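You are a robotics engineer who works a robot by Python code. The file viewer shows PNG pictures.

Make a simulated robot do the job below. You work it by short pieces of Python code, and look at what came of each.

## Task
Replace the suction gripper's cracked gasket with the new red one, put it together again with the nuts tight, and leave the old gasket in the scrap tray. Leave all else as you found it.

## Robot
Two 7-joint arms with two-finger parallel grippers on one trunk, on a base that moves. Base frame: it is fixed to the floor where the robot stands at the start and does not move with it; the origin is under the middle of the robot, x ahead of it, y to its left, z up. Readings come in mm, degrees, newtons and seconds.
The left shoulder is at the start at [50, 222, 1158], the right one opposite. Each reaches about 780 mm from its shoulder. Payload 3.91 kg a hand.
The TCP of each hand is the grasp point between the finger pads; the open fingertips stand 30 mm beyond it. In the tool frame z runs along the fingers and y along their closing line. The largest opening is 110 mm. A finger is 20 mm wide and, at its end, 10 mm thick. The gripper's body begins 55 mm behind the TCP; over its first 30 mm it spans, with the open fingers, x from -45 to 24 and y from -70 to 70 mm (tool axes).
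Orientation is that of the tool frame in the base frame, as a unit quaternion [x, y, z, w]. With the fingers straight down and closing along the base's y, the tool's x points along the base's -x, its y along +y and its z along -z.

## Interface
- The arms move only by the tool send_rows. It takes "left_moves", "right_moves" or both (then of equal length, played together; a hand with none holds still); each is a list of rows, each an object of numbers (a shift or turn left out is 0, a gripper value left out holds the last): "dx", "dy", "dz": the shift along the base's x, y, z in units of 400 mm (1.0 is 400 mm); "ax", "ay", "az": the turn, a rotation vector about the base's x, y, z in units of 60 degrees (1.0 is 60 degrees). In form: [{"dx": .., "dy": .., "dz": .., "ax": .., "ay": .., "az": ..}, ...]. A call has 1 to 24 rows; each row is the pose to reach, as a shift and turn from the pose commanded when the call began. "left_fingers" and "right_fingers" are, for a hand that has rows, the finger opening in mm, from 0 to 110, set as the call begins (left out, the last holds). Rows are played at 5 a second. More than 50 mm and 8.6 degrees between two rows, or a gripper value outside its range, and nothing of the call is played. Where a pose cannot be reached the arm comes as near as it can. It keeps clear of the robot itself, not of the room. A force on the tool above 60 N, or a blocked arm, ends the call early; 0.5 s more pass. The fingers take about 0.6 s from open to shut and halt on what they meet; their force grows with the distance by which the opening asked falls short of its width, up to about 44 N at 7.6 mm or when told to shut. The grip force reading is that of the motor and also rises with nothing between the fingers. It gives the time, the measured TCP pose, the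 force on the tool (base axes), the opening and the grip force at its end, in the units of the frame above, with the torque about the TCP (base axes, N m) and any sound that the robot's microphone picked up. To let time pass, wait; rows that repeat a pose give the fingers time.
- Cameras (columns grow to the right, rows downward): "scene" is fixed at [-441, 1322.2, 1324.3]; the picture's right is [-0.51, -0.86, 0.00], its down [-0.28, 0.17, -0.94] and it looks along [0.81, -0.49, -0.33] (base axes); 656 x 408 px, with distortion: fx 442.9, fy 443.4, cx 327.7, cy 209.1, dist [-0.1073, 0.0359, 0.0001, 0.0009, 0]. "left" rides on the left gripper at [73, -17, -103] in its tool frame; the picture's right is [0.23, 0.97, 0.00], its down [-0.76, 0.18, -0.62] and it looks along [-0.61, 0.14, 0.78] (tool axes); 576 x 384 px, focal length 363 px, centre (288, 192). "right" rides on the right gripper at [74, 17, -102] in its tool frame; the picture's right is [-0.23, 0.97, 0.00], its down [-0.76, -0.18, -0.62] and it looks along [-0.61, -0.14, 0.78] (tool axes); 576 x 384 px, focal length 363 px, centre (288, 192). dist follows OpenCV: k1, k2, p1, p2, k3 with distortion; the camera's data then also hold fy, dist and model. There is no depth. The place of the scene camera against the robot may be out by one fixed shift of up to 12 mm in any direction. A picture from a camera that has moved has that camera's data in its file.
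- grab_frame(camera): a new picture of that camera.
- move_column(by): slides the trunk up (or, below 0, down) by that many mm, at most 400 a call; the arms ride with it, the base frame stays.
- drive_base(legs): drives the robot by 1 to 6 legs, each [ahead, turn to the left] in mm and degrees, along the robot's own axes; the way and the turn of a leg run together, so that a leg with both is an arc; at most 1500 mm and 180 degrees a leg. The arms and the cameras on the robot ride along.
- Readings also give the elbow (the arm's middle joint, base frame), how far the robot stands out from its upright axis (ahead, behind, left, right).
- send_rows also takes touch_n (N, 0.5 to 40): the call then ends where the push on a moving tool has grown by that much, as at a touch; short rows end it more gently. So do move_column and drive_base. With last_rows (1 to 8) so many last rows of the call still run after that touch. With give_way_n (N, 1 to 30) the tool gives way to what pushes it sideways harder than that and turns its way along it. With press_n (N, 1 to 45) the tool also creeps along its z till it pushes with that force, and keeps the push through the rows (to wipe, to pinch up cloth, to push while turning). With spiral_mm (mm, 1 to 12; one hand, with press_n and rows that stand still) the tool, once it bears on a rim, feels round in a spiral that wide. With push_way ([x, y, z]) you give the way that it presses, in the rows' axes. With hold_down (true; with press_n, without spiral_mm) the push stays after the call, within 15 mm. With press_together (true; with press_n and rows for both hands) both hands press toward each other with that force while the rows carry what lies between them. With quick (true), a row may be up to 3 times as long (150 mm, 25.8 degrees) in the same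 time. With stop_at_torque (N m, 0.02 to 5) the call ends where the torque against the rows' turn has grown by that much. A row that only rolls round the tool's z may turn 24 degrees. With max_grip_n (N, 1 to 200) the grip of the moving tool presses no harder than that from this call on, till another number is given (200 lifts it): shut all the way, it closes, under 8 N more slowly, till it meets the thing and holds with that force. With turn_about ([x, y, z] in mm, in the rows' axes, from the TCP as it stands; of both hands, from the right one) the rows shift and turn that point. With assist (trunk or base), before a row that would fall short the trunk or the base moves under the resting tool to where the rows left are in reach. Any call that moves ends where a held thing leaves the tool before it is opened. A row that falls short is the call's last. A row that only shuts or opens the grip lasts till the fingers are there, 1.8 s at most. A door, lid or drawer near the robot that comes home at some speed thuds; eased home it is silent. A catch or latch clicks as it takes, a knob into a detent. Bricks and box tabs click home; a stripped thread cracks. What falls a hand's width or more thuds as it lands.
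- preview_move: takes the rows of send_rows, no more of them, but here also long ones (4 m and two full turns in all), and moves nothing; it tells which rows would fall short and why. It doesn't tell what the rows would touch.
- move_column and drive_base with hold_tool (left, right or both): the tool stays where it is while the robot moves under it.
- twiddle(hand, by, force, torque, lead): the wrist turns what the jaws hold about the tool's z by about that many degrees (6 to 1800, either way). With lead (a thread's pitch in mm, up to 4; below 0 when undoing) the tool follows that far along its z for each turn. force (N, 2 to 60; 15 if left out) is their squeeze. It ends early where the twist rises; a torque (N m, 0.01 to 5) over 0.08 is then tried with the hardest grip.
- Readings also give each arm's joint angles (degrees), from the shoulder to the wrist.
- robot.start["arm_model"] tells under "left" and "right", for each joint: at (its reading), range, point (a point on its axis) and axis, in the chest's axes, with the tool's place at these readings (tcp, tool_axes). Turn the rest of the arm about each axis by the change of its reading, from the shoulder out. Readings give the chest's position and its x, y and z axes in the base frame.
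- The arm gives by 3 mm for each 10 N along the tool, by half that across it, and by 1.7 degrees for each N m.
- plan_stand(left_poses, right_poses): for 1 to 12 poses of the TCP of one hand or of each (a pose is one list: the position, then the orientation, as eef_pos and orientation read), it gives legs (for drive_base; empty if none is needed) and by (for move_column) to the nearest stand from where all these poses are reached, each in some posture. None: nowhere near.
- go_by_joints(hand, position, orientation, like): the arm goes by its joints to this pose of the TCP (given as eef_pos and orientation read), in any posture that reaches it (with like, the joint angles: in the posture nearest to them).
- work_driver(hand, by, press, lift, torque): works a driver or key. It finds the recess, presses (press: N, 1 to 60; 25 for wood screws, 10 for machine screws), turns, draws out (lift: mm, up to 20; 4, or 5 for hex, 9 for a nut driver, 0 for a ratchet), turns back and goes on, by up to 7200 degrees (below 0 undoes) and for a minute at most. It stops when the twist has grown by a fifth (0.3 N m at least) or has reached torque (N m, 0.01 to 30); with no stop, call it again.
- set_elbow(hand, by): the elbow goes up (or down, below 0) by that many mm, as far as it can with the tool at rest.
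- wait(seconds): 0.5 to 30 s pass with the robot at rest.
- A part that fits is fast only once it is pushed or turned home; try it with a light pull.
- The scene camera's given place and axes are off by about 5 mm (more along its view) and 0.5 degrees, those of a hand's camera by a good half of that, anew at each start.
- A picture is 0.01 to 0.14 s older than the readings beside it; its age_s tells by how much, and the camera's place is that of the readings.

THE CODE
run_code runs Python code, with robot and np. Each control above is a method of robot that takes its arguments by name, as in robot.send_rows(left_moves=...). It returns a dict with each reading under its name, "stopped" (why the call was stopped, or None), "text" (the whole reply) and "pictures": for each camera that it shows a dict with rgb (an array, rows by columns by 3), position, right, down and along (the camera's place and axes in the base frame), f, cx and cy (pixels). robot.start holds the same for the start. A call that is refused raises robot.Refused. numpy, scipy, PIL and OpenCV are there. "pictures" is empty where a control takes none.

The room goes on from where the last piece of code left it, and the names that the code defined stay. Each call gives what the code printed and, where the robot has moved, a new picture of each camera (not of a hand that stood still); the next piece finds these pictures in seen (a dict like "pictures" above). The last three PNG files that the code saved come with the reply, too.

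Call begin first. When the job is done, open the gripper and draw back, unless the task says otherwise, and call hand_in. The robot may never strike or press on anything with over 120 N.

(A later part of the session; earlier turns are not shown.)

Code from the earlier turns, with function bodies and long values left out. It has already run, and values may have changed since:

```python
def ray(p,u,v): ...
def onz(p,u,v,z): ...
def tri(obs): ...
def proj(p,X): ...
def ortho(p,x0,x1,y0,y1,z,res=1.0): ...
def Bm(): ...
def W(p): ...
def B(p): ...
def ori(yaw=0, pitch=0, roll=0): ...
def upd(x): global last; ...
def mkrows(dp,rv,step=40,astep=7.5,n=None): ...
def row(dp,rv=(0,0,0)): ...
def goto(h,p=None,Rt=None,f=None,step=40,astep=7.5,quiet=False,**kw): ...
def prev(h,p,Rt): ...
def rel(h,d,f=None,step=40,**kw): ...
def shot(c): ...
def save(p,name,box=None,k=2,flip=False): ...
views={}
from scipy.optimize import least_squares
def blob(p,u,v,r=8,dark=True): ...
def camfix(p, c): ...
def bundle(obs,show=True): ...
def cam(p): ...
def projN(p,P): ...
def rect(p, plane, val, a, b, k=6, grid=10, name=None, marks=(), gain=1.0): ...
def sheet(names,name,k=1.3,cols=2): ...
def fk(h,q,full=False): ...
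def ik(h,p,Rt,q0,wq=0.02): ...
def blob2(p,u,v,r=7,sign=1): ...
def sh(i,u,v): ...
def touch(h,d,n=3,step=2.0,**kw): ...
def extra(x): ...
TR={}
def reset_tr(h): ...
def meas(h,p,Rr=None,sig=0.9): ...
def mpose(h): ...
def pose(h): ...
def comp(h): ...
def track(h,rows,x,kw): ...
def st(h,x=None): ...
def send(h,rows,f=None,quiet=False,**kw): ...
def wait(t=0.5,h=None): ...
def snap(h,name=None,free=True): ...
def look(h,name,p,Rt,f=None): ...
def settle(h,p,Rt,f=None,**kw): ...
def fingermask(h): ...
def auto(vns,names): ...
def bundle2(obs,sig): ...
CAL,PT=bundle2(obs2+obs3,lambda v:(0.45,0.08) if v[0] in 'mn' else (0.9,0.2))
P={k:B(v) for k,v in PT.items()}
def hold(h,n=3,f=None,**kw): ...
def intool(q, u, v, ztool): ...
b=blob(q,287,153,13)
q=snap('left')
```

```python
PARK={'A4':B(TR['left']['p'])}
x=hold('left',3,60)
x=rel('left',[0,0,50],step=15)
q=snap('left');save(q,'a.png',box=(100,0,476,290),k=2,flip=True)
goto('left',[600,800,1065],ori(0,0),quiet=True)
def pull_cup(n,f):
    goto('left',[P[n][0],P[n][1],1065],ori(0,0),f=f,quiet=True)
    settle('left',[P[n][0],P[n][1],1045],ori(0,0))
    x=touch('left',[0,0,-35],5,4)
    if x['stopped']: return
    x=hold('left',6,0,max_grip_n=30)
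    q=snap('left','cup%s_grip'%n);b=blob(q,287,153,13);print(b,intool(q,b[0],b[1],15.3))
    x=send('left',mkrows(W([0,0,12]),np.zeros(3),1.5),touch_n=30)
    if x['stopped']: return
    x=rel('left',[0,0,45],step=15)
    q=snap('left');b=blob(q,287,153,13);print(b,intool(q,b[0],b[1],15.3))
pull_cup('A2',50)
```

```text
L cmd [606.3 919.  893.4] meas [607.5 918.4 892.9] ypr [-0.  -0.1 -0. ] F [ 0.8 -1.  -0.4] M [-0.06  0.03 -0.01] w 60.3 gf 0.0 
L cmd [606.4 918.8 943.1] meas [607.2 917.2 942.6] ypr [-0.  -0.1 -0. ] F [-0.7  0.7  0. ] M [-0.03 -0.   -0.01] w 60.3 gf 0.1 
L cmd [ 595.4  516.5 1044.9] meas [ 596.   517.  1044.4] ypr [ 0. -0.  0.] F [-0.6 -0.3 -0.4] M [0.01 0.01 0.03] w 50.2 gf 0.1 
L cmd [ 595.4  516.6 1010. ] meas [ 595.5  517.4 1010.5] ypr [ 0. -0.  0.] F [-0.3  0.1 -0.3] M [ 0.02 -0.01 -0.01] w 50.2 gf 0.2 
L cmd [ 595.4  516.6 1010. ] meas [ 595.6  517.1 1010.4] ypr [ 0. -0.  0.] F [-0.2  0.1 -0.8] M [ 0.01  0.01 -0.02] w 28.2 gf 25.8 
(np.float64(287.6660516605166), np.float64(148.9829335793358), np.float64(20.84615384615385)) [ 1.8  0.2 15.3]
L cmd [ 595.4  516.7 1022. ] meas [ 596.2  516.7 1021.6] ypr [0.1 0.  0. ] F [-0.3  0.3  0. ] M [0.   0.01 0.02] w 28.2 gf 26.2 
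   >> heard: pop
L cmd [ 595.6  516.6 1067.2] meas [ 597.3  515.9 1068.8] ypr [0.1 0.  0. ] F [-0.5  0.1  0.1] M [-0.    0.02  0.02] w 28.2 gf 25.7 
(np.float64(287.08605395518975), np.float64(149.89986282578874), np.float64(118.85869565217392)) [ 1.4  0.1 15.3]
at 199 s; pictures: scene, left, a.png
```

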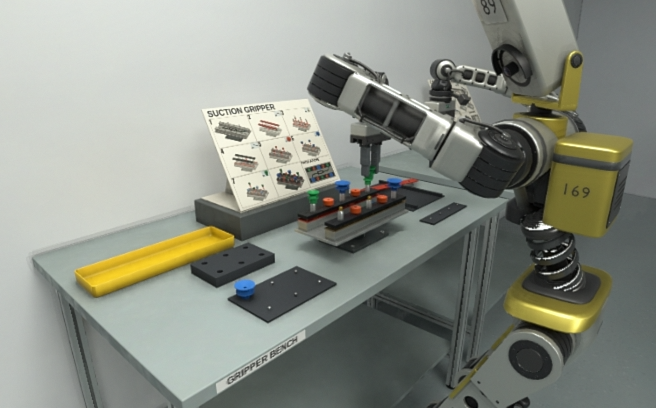

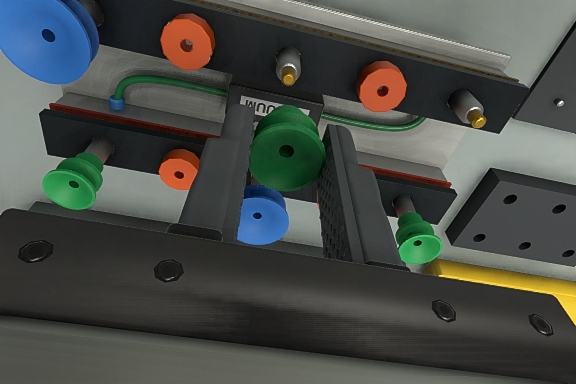

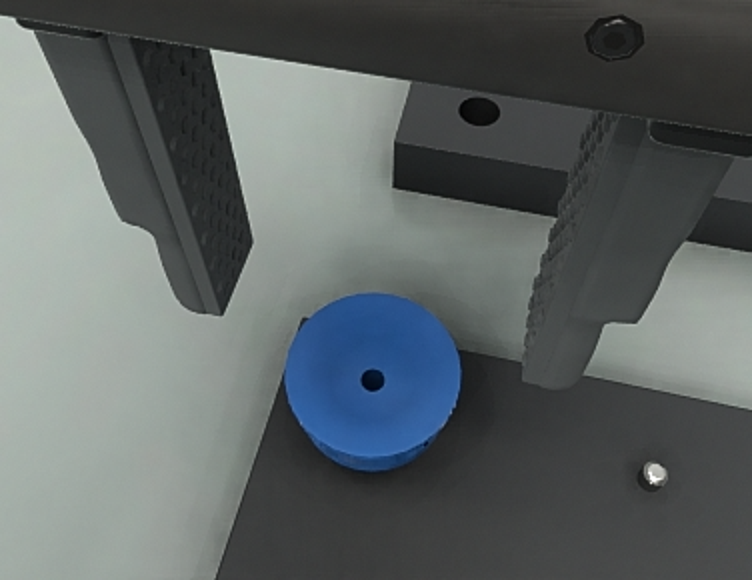

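```python
def park_cup(n,pin,f,du=0.5):
    goto('left',[P[pin][0],760,1065],ori(0,0),quiet=True)
    goto('left',[P[pin][0],P[pin][1],980],ori(0,0),quiet=True)
    settle('left',[P[pin][0]+du,P[pin][1]-.4,912],ori(0,0))
    x=touch('left',[0,0,-25],3,1.5)
    z=B(TR['left']['p'])[2]
    if z>895.5: print('NOT SEATED');return False
    PARK[n]=B(TR['left']['p'])
    x=hold('left',3,f,quiet=True)
    x=rel('left',[0,0,50],step=15);return True
ok=park_cup('A2','P1',50,0.8)
if ok:
    q=snap('left');save(q,'a.png',box=(100,0,476,290),k=2,flip=True)
    goto('left',[580,780,1065],ori(0,0),quiet=True)
    pull_cup('A0',64)
```

```text
L cmd [534.  846.8 912. ] meas [533.7 845.7 912.1] ypr [ 0. -0. -0.] F [0.3 0.9 0.3] M [ 0.03 -0.02 -0.03] w 28.2 gf 26.1 
L cmd [534.4 846.9 897.3] meas [536.7 847.2 897.3] ypr [-0.  0.  0.] F [0.5 0.7 1.3] M [0.02 0.   0.  ] w 28.2 gf 25.7 STOP: stopped in row 13 (left hand): the force on the tool changed by as much as was asked; the commanded pose now l
NOT SEATED
at 207 s; pictures: scene, left
```

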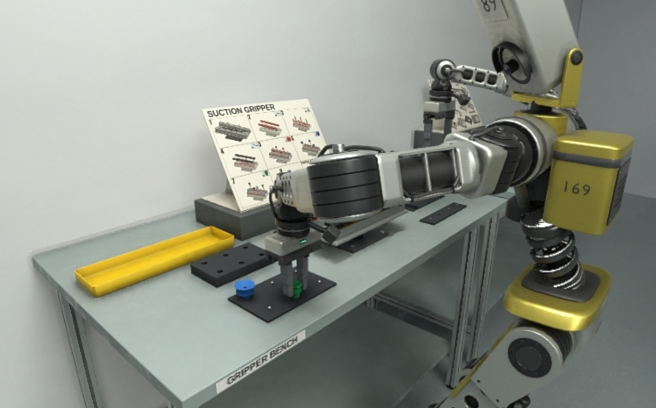

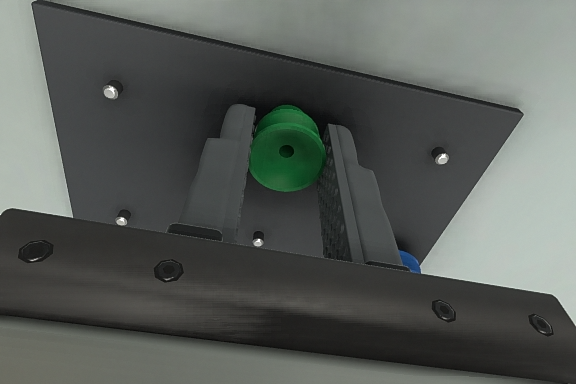

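```python
wait(0.5,'left');q=snap('left')
z=B(q['tcp'])[2]-862.8
for (u,v) in [(110,92),(441,158),(122,219),(258,241)]:
    print(intool(q,u,v,z))
rect(q,'z',862.8,(760,935),(500,620),k=8,grid=10,name='a.png',gain=1.3,marks=[(P[k][1],P[k][0]) for k in ('P0','P1','P2','P3','P4')])
rect(q,'z',B(q['tcp'])[2]-15.3,(825,870),(510,560),k=20,grid=5,name='b.png',gain=1.6,marks=[(B(q['tcp'])[1],B(q['tcp'])[0],3)])
```

```text
L cmd [534.4 846.9 897.3] meas [536.7 847.2 897.4] ypr [-0.  0.  0.] F [ 0.4 -0.1 -0.2] M [ 0.01 -0.    0.01] w 28.2 gf 26.4 
[  0.2 -72.9  34.3]
[ 1.7 72.1 34.3]
[-70.9 -71.5  34.3]
[-70.8   0.5  34.3]
at 207 s; pictures: scene, a.png, b.png
```

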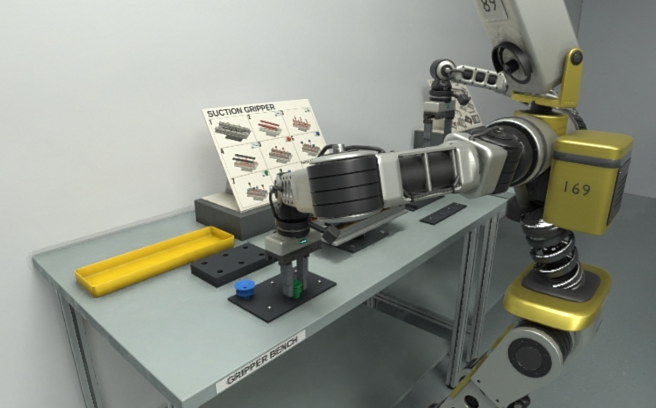

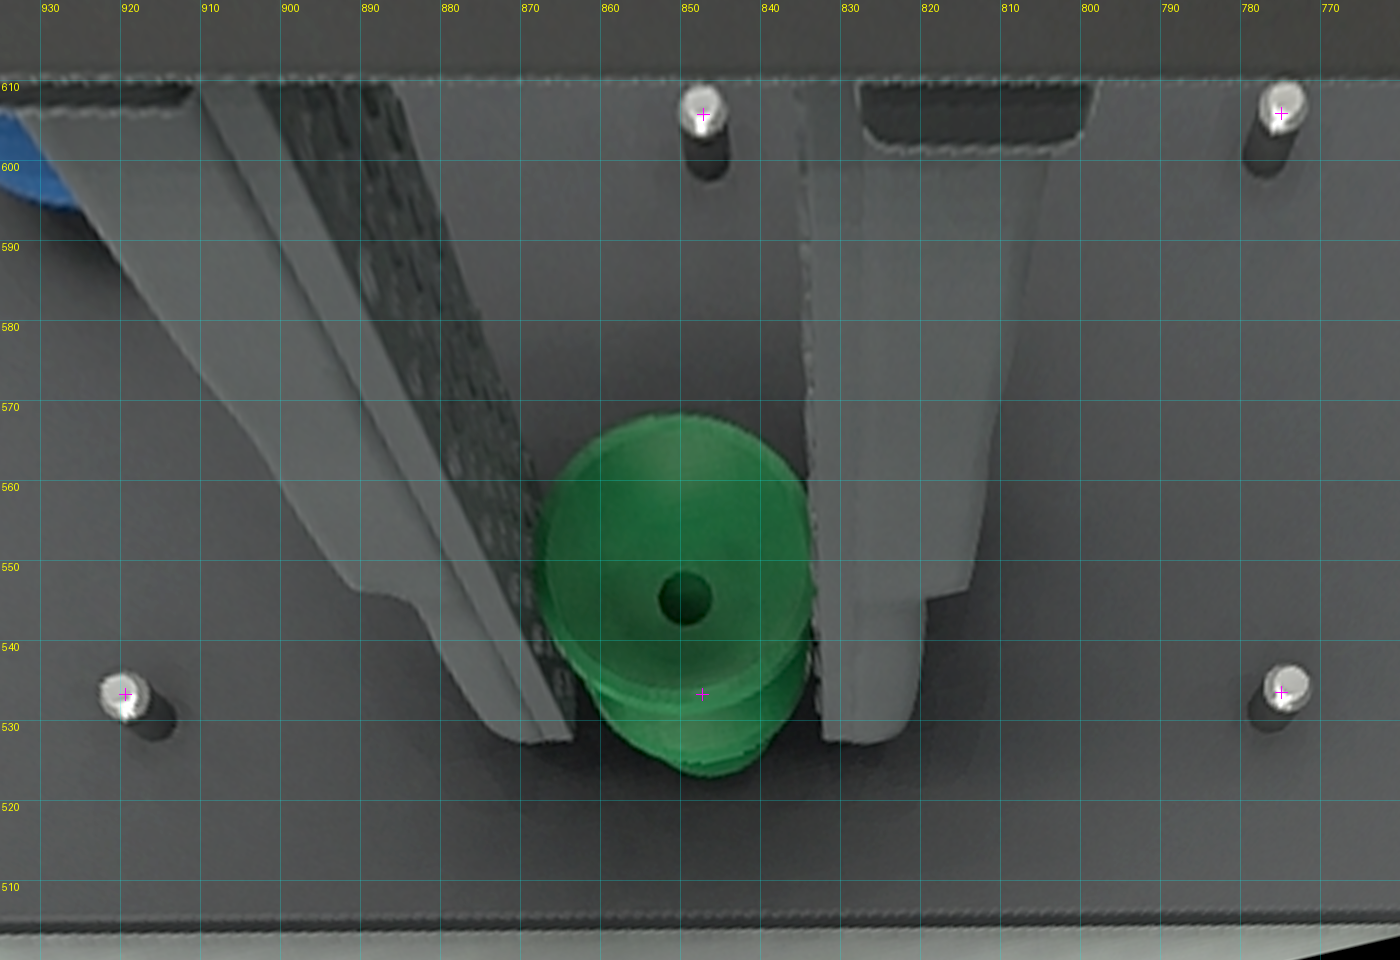

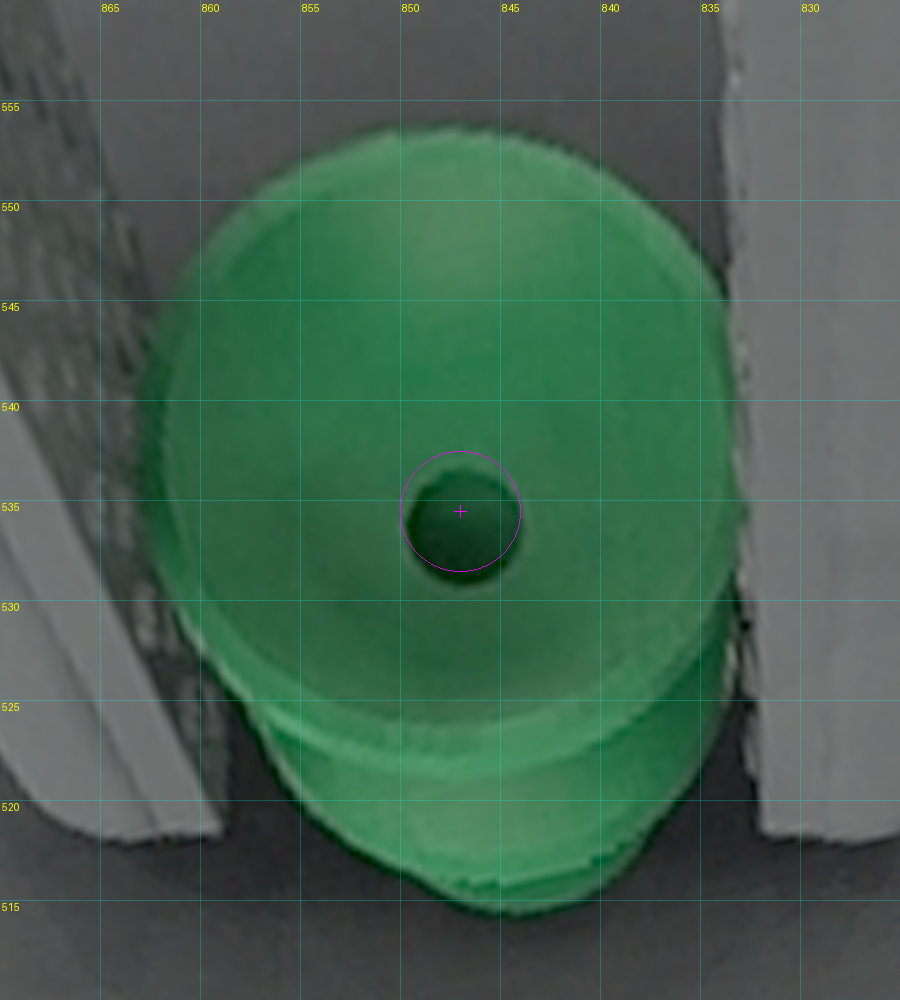

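```python
for i in range(6):
    x=rel('left',[0,0,-1])
    if x['left_contact_force'][2]>6: break
```

```text
L cmd [534.4 847.  896.1] meas [536.7 847.2 897.3] ypr [-0.1  0.   0. ] F [-0.1 -0.2  2.7] M [0.02 0.03 0.  ] w 28.2 gf 25.8 
L cmd [534.4 847.  895.1] meas [536.7 847.1 897.3] ypr [-0.1  0.   0. ] F [-0.3  0.7  5.8] M [ 0.04 -0.01  0.02] w 28.2 gf 25.8 
L cmd [534.4 847.  894.1] meas [536.8 847.2 897.3] ypr [-0.1  0.   0. ] F [-2.7 -0.6  7.5] M [0.04 0.08 0.04] w 28.2 gf 25.8
at 208 s; pictures: scene
```

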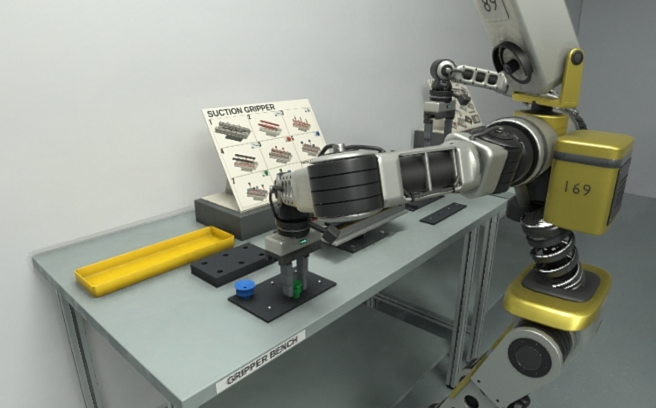

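```python
x=rel('left',[0,0,5]);x=rel('left',[-0.8,0,0])
x=touch('left',[0,0,-10],4,1)
```

```text
L cmd [534.5 847.  898.9] meas [535.9 847.2 898. ] ypr [-0.1  0.   0. ] F [-1.7 -1.6 -1.7] M [-0.    0.09  0.  ] w 28.2 gf 26.1 
L cmd [533.7 847.  898.9] meas [535.8 847.1 898.1] ypr [-0.1  0.   0. ] F [-1.2 -1.2 -0.3] M [-0.01  0.04 -0.01] w 28.2 gf 26.0 
L cmd [533.9 846.9 896.2] meas [535.5 845.6 896.2] ypr [-0.1  0.   0. ] F [-0.  -1.4  0.4] M [ 0.01 -0.    0.  ] w 28.2 gf 26.1 STOP: stopped in row 5 (left hand): the force on the tool changed by as much as was asked; the commanded pose now li
at 211 s; pictures: scene
```

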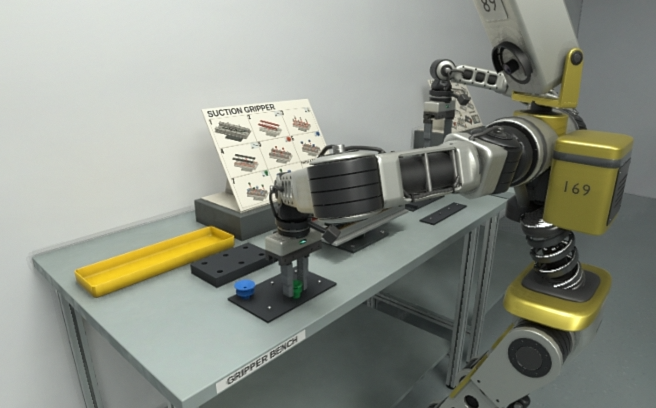

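```python
rect('r8','u',595.3,(380,560),(930,1020),k=8,name='a.png',gain=1.3)
q=snap('left')
rect(q,'z',857,(820,875),(505,560),k=16,grid=5,name='b.png',gain=1.8,marks=[(P['P1'][1],P['P1'][0],9)])
save(shot('scene'),'c.png',box=(220,240,350,330),k=8)
```

```text
at 211 s; pictures: a.png, b.png, c.png
```

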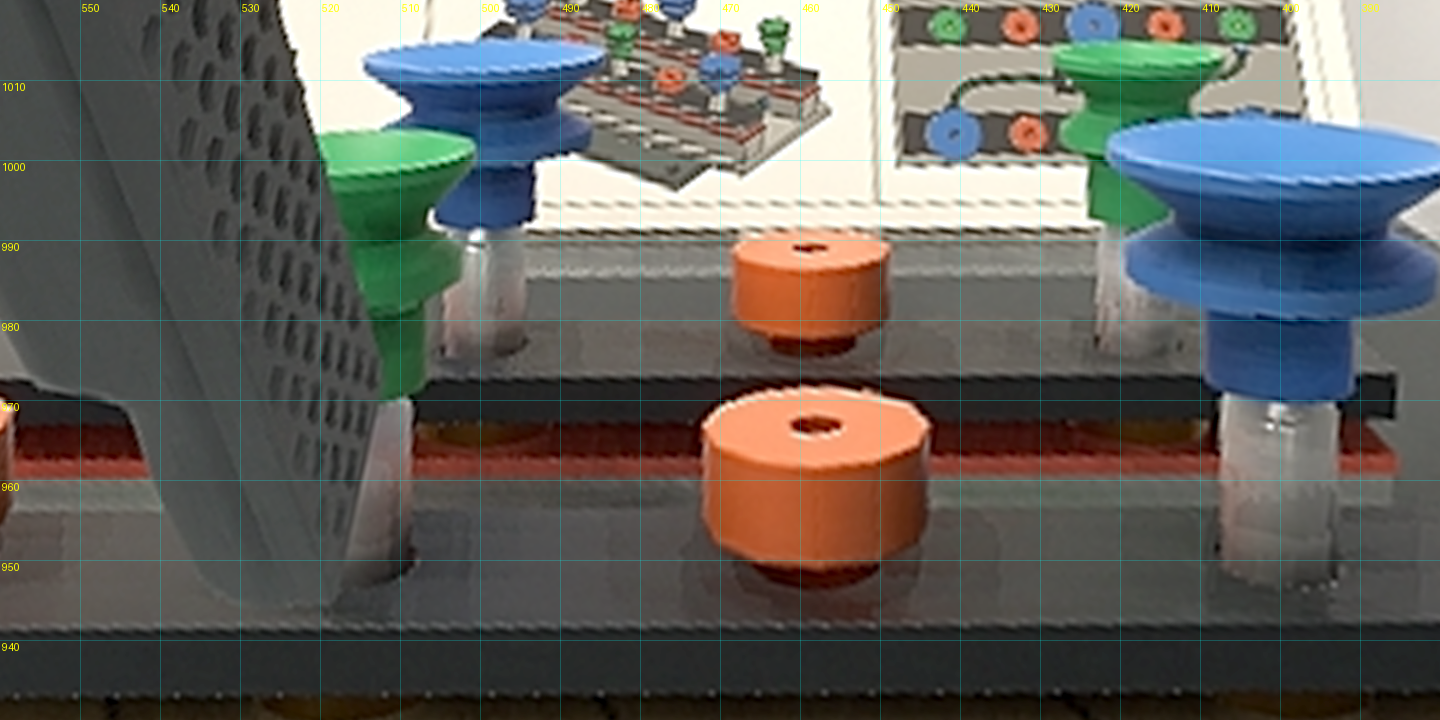

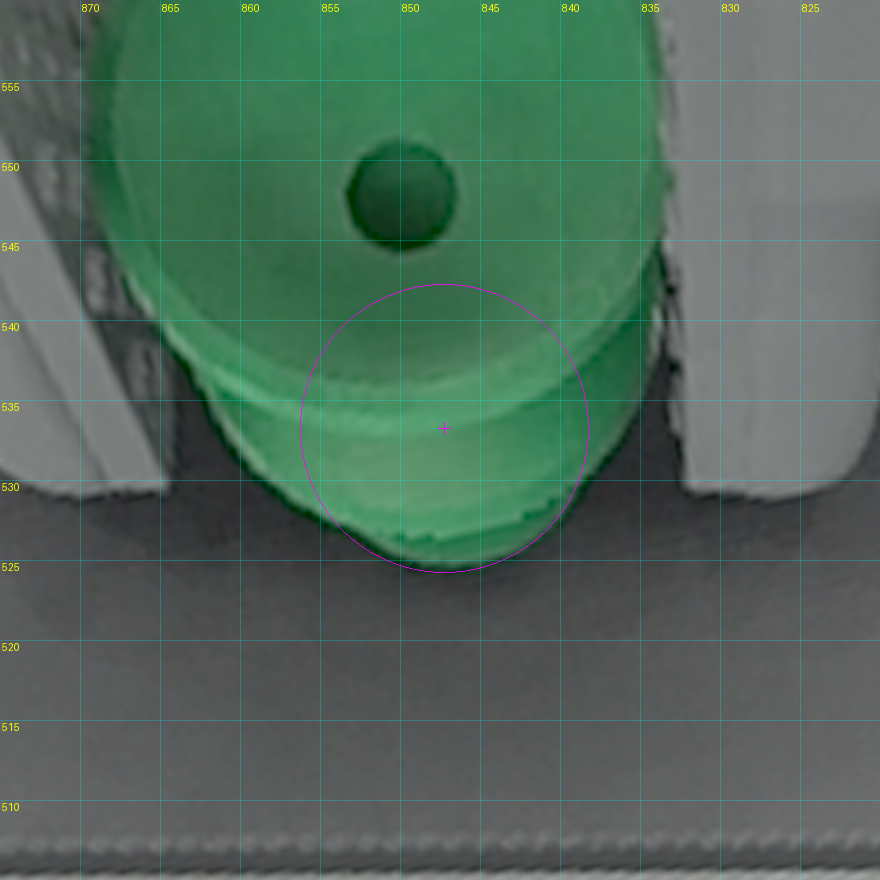

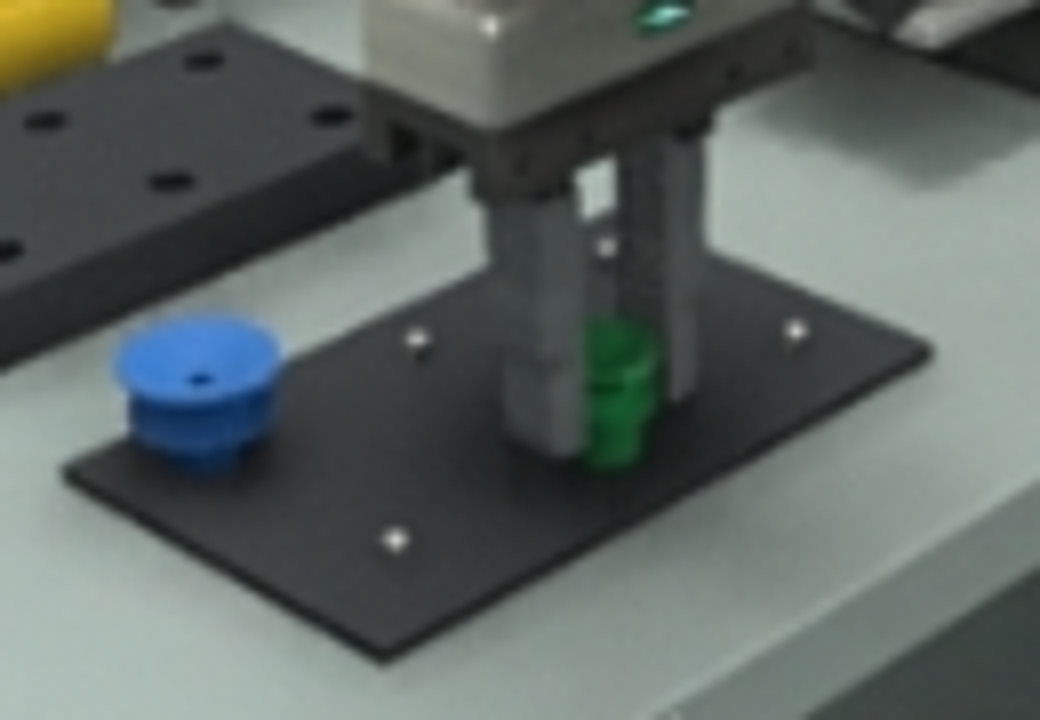

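```python
wait(1.0,'left')
x=send('left',[row([0,0,0])]*3,press_n=8,spiral_mm=2)
wait(0.5,'left')
```

```text
L cmd [533.9 846.9 896.2] meas [535.6 845.6 896.2] ypr [-0.1  0.   0. ] F [ 0.6 -0.1  0.1] M [-0.    0.02  0.02] w 28.2 gf 26.0 
L cmd [535.9 845.3 893.5] meas [535.5 845.3 895.8] ypr [-0.4  0.1 -0.2] F [-2.7  0.3  7.8] M [0.11 0.07 0.01] w 28.2 gf 26.1 
   >> the left tool went since the first touch: [0.1, -0.2, -0.3]
L cmd [535.9 845.3 893.5] meas [535.4 845.2 895.8] ypr [-0.4  0.1 -0.2] F [-1.3  1.1  7. ] M [ 0.07  0.05 -0.02] w 28.2 gf 25.4
at 229 s; pictures: scene
```

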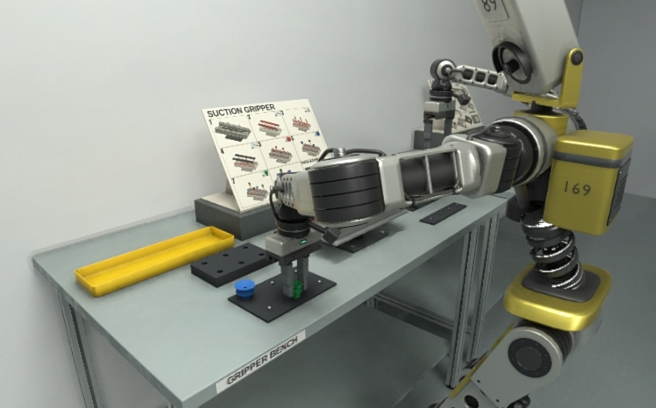

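```python
def locate(q,names,rot=False,show=True):
    # shift of the TCP (bench axes) that best explains where known points are seen
    views['tmp']=q;c=cam(q);ob=[]
    for n in names:
        u,v=proj(c,PT[n]);d=np.linalg.norm(PT[n]-c['position'])
        if not(14<u<562 and 14<v<370) or (c['along']@(PT[n]-c['position']))<0: continue
        rr=int(363/d*{'A':3,'F':3,'P':3,'N':3,'H':6}[n[0]]+7)
        b=blob(q,u,v,rr) if n[0] in 'AF' else blob2(q,u,v,rr,-1 if n[0]=='H' else 1)
        if b and np.hypot(b[0]-u,b[1]-v)<9: ob.append((n,b[0],b[1]))
    f=lambda z:np.concatenate([proj(c,PT[n]-W(z))-[u,v] for n,u,v in ob]+[z/5])
    sol=least_squares(f,np.zeros(3),loss='soft_l1')
    if show: print('true tcp',B(q['tcp'])+sol.x,'shift',sol.x,[o[0] for o in ob],f(sol.x)[:-3])
    return sol.x
q=snap('left');locate(q,['P0','P2','P3','P4'])
rect(q,'z',856,(820,875),(505,560),k=16,grid=5,name='b.png',gain=1.8,marks=[(P['P1'][1],P['P1'][0],9)])
```

```text
true tcp [534.3 846.8 895. ] shift [-1.6  1.6  1.5] ['P0', 'P2', 'P3', 'P4'] [ 0.3 -0.3 -0.2 -0.4 -0.1  0.7 -0.   0.3]
at 229 s; pictures: b.png
```

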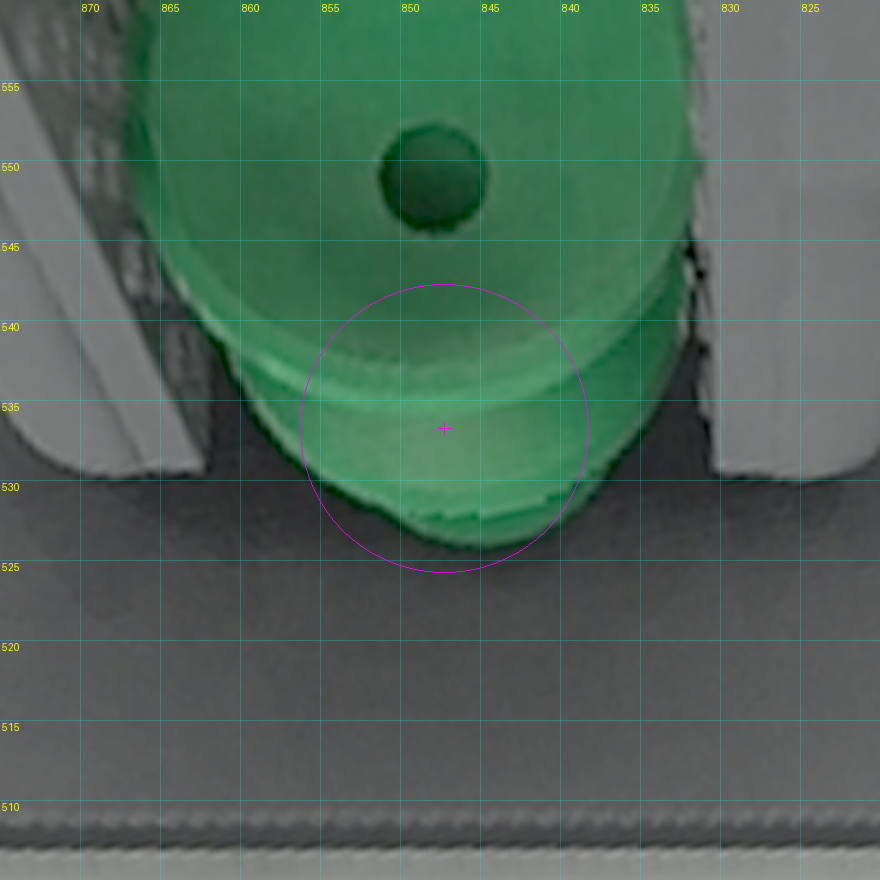

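```python
TR['left']['p']=TR['left']['p']+W([-1.3,1.4,0])
x=rel('left',[0,0,2]);PARK['A2']=np.array([534.1,846.8,895.0])
x=hold('left',3,50,quiet=True)
x=rel('left',[0,0,50],step=15)
q=snap('left');save(q,'a.png',box=(100,0,476,290),k=2,flip=True)
b=blob(q,*proj(cam(q),W([533.2,847.2,878])),10);print(b,B(onz(cam(q),b[0],b[1],878)))
goto('left',[580,780,1065],ori(0,0),quiet=True)
pull_cup('A0',64)
```

```text
L cmd [534.6 846.7 895.5] meas [535.6 845.3 895.8] ypr [-0.4  0.1 -0.2] F [-1.1  0.2  2.9] M [-0.    0.03  0.01] w 28.2 gf 25.6 
L cmd [533.7 846.3 945. ] meas [532.7 845.5 945.6] ypr [-0.3  0.1 -0.3] F [0.2 0.2 0.8] M [-0.01  0.   -0.01] w 50.3 gf 0.1 
(np.float64(287.9532863129919), np.float64(99.80782990902586), np.float64(79.53658536585367)) [534.7 846.9 878. ]
L cmd [ 595.9  401.2 1045.1] meas [ 597.3  401.6 1045.8] ypr [ 0. -0.  0.] F [ 0.3  0.1 -0.5] M [-0.02  0.01  0.02] w 64.2 gf 0.0 
L cmd [ 596.2  401.3 1010.2] meas [ 597.6  402.  1010.8] ypr [ 0.1 -0.1  0. ] F [ 0.7 -0.2  0.5] M [ 0.02 -0.01  0.05] w 64.2 gf 0.0 
L cmd [ 596.2  401.3 1010.2] meas [ 597.4  401.9 1010.7] ypr [ 0.1 -0.1  0. ] F [-0.4 -1.2  0.7] M [ 0.09 -0.01  0.04] w 40.5 gf 25.7 
(np.float64(288.0741839762611), np.float64(148.84272997032642), np.float64(14.041666666666666)) [ 1.9  0.3 15.3]
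L cmd [ 596.3  401.5 1022.2] meas [ 596.3  402.3 1022. ] ypr [ 0.1 -0.1  0. ] F [-0.7  0.   0.3] M [ 0.03 -0.01  0.05] w 40.5 gf 25.7 
   >> heard: pop
L cmd [ 596.3  401.7 1067.1] meas [ 596.3  402.7 1066.4] ypr [ 0.1 -0.1  0. ] F [ 0.6  0.1 -0.2] M [-0.01  0.01 -0.04] w 40.5 gf 25.8 
(np.float64(287.5865872360505), np.float64(148.31809602453697), np.float64(126.52238805970148)) [ 2.1  0.1 15.3]
at 245 s; pictures: scene, left, a.png
```

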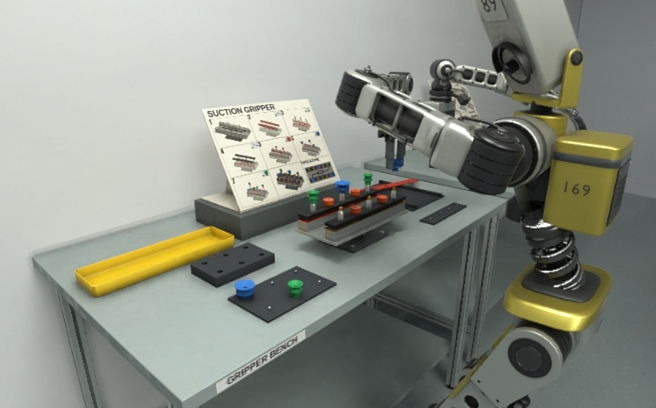

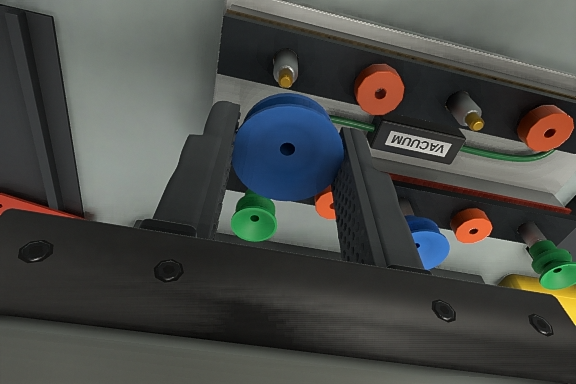

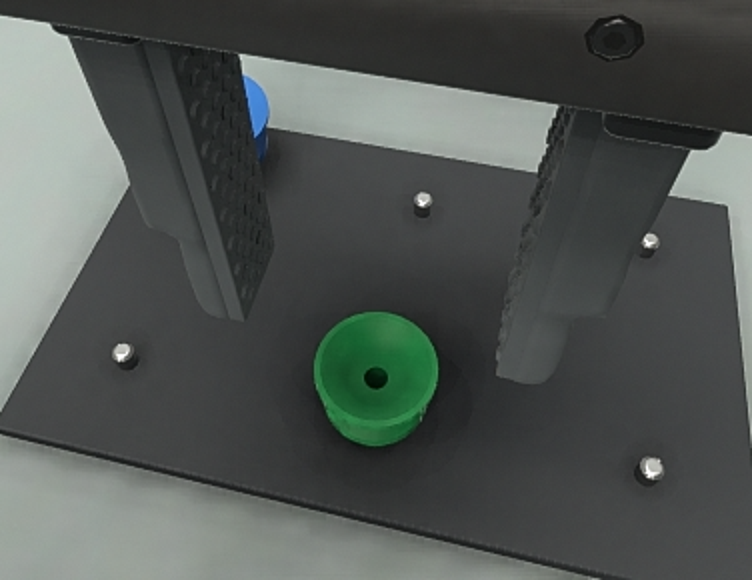

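```python
def park_cup(n,pin,f,du=0.5,dv=-0.2):
    goto('left',[P[pin][0],P[pin][1],1065],ori(0,0),quiet=True)
    settle('left',[P[pin][0]+du,P[pin][1]+dv,912],ori(0,0))
    x=touch('left',[0,0,-25],4,1.5)
    z=B(TR['left']['p'])[2]
    if z>897: print('NOT SEATED');return False
    PARK[n]=B(TR['left']['p'])
    x=hold('left',3,f,quiet=True)
    x=rel('left',[0,0,50],step=15);return True
ok=park_cup('A0','P3',60,1.2)
```

```text
L cmd [607.1 774.7 912.2] meas [607.7 774.9 913.1] ypr [-0. -0.  0.] F [-0.3 -0.1 -0.9] M [ 0.03  0.01 -0.04] w 40.5 gf 25.9 
L cmd [607.  774.8 895.5] meas [606.4 775.4 895.5] ypr [-0.1 -0.   0. ] F [-0.4  0.5  0.9] M [ 0.01  0.02 -0.04] w 40.5 gf 25.8 STOP: stopped in row 13 (left hand): the force on the tool changed by as much as was asked; the commanded pose now l
L cmd [607.1 774.7 945.1] meas [607.3 774.  944.7] ypr [-0.1 -0.   0. ] F [ 0.1 -0.6  0. ] M [-0.03  0.03 -0.01] w 60.0 gf 0.0
at 255 s; pictures: scene, left
```

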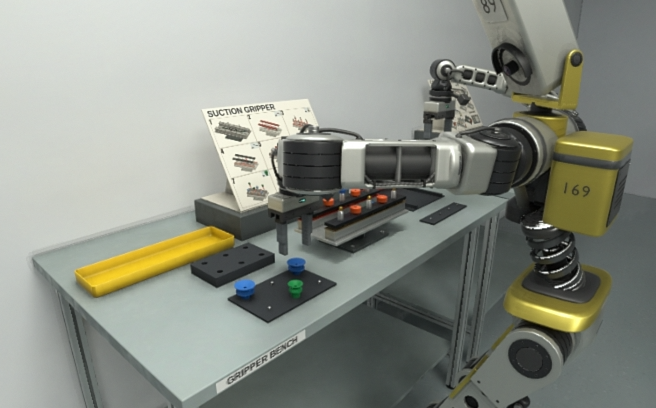

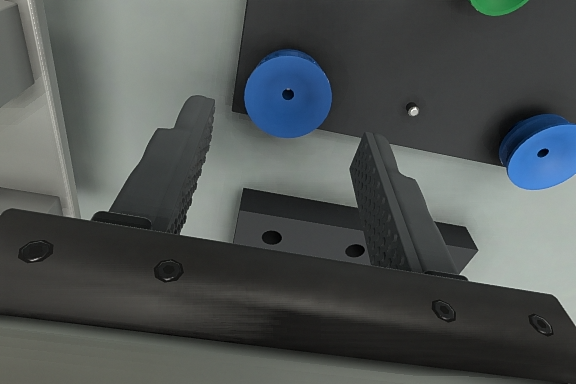

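```python
goto('left',[600,850,1090],ori(0,0),quiet=True)
goto('right',[595,400,1080],ori(-90,0),f=44,quiet=True)
settle('right',[P['A1'][0],P['A1'][1],1020],ori(-90,0))
x=touch('right',[0,0,-36.5],5,4)
q=snap('right');save(q,'a.png',box=(100,0,476,290),k=3,flip=True)
b=blob(q,*proj(cam(q),PT['A1']),13);print(b,intool(q,b[0],b[1],17.2))
```

```text
R cmd [ 595.3  458.8 1020.1] meas [ 594.9  458.8 1020.5] ypr [-90.  -0.   0.] F [ 0.3 -0.5  0.8] M [-0.01 -0.04  0.02] w 44.3 gf 0.1 
R cmd [595.4 458.9 983.9] meas [595.5 459.5 985.8] ypr [-90.  -0.   0.] F [ 0.6  0.3 -0.2] M [-0.01  0.   -0.03] w 44.3 gf 0.1 
(np.float64(282.39855530017934), np.float64(151.86113706968405), np.float64(140.4007092198582)) [ 1.1 -0.1 17.2]
at 264 s; pictures: scene, right, left, a.png
```

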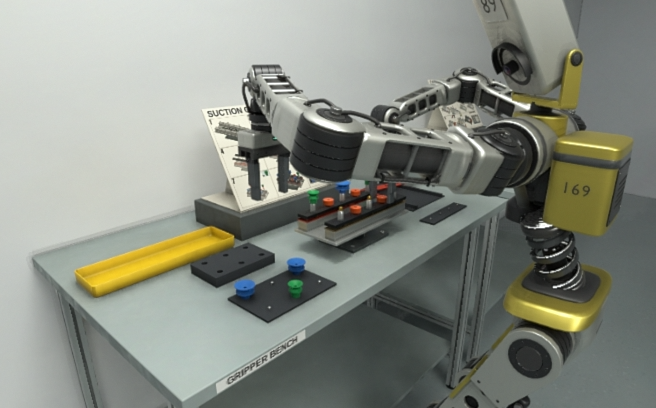

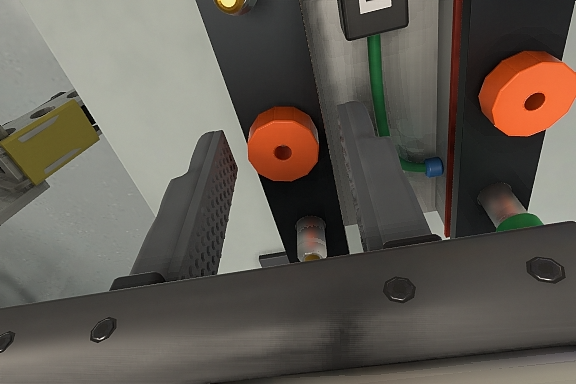

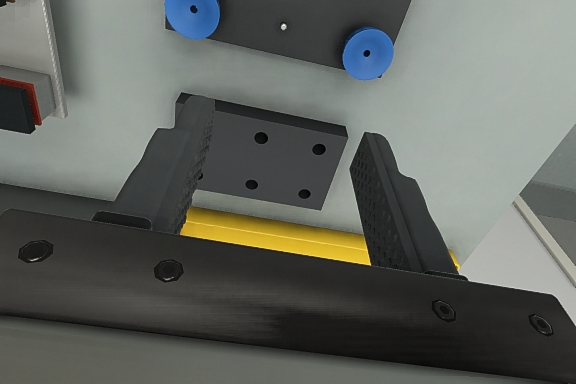

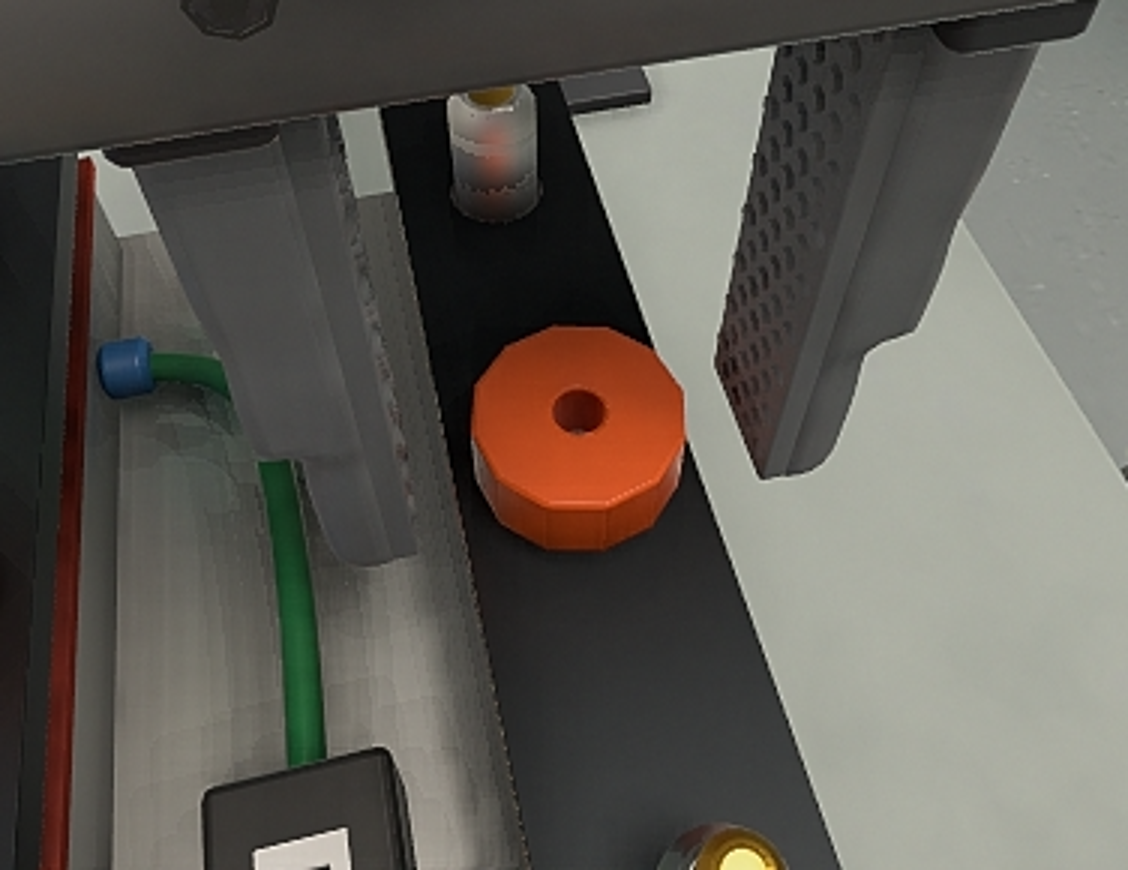

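```python
views['nutA1_0']=q
x=hold('right',5,0,max_grip_n=200)
for i in range(12):
    x=send('right',[row([0,0,0.006*2.5],[0,0,np.radians(2.5)])],quiet=True)
    print(i,x['right_moment'],B(x['right_contact_force']),x['right_grip_width'])
q=snap('right');save(q,'a.png',box=(100,0,476,290),k=3,flip=True)
```

```text
R cmd [595.6 459.1 984.1] meas [595.2 459.5 985.5] ypr [-90.   0.   0.] F [-1.6  1.2 -0.9] M [ 0.01  0.01 -0.02] w 26.4 gf 44.0 
0 [0.03, 0.05, -0.36] [-1.8  1.5  0.4] 27.0
1 [-0.03, 0.03, -0.33] [-0.3 -0.1  0.3] 26.8
2 [0.03, -0.02, -0.23] [-0.5  0.7  0.1] 26.7
3 [0.01, 0.0, -0.17] [0.3 0.4 0.7] 26.3
4 [-0.04, 0.04, -0.12] [-1.5 -0.6 -0.8] 25.9
5 [-0.01, 0.03, -0.09] [-0.5  0.3  2.2] 25.7
6 [0.04, -0.04, -0.01] [-2.5  0.1  2.2] 25.6
7 [0.03, 0.0, -0.09] [-2.   1.3  2.5] 24.9
8 [0.02, 0.03, -0.33] [-0.9 -0.1  1.6] 25.1
9 [-0.03, -0.02, -0.56] [-0.2 -0.3 -0.2] 24.8
10 [-0.01, 0.03, -0.52] [-0.4  0.1 -0.9] 24.8
11 [0.04, 0.04, -0.56] [-1.   1.8 -0.8] 24.8
at 270 s; pictures: scene, right, a.png
```

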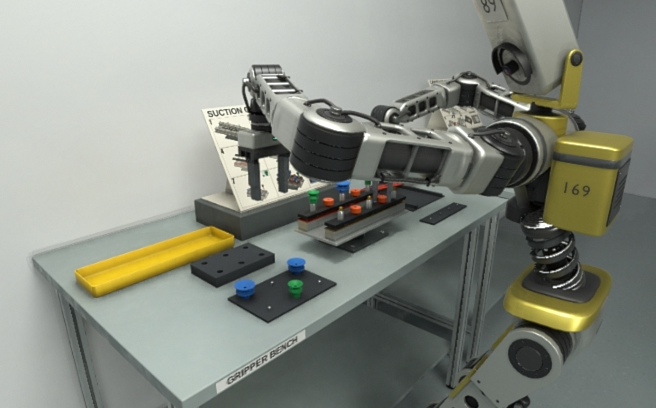

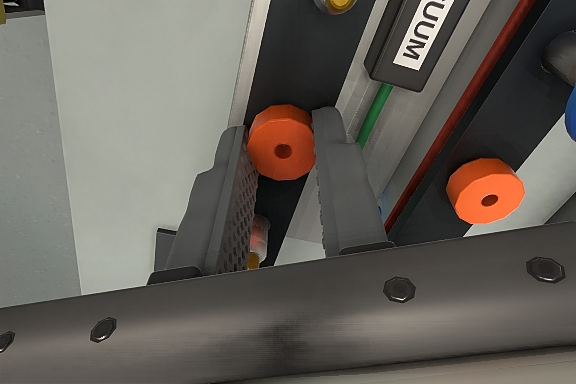

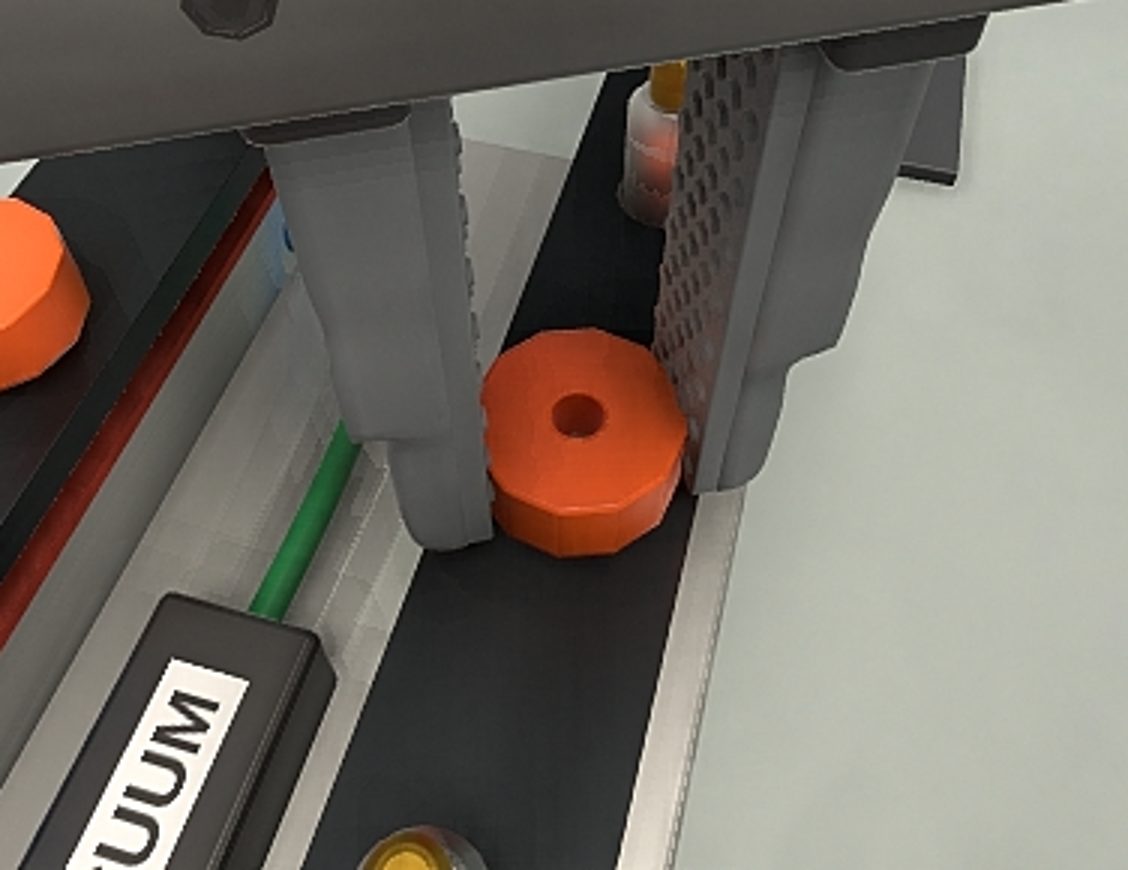

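```python
for i in range(14):
    x=send('right',[row([0,0,0.003*5],[0,0,np.radians(5)])],quiet=True)
    print(i,x['right_moment'],B(x['right_contact_force']),x['right_grip_width'])
q=snap('right');save(q,'a.png',box=(100,0,476,290),k=3,flip=True)
```

```text
0 [0.04, -0.04, -0.47] [-0.5 -0.3 -0.6] 24.8
1 [-0.03, 0.04, -0.4] [0.  0.8 2. ] 24.8
2 [-0.02, 0.02, -0.34] [-0.5  0.2  3.4] 24.8
3 [-0.03, 0.02, -0.21] [1.1 0.6 0.3] 24.8
4 [-0.02, 0.0, -0.16] [-0.1  0.   0.4] 24.8
5 [0.01, -0.01, -0.14] [ 0.7 -1.3  0.4] 24.8
6 [0.01, -0.03, -0.15] [0.9 0.1 0.1] 24.8
7 [-0.05, 0.0, -0.17] [ 1.5 -1.5  2.5] 24.8
8 [0.01, -0.01, -0.14] [ 0.8 -0.2  2.3] 24.8
9 [-0.03, 0.02, -0.1] [ 0.3 -0.1  2.4] 24.8
10 [-0.02, -0.01, -0.08] [1.9 0.3 3. ] 24.8
11 [-0.07, 0.07, -0.09] [2.1 2.2 1.5] 24.8
12 [-0.06, 0.0, -0.09] [0.3 0.5 2.2] 24.8
13 [0.01, 0.01, -0.06] [2.3 1.5 2.9] 24.8
at 278 s; pictures: scene, right, a.png
```

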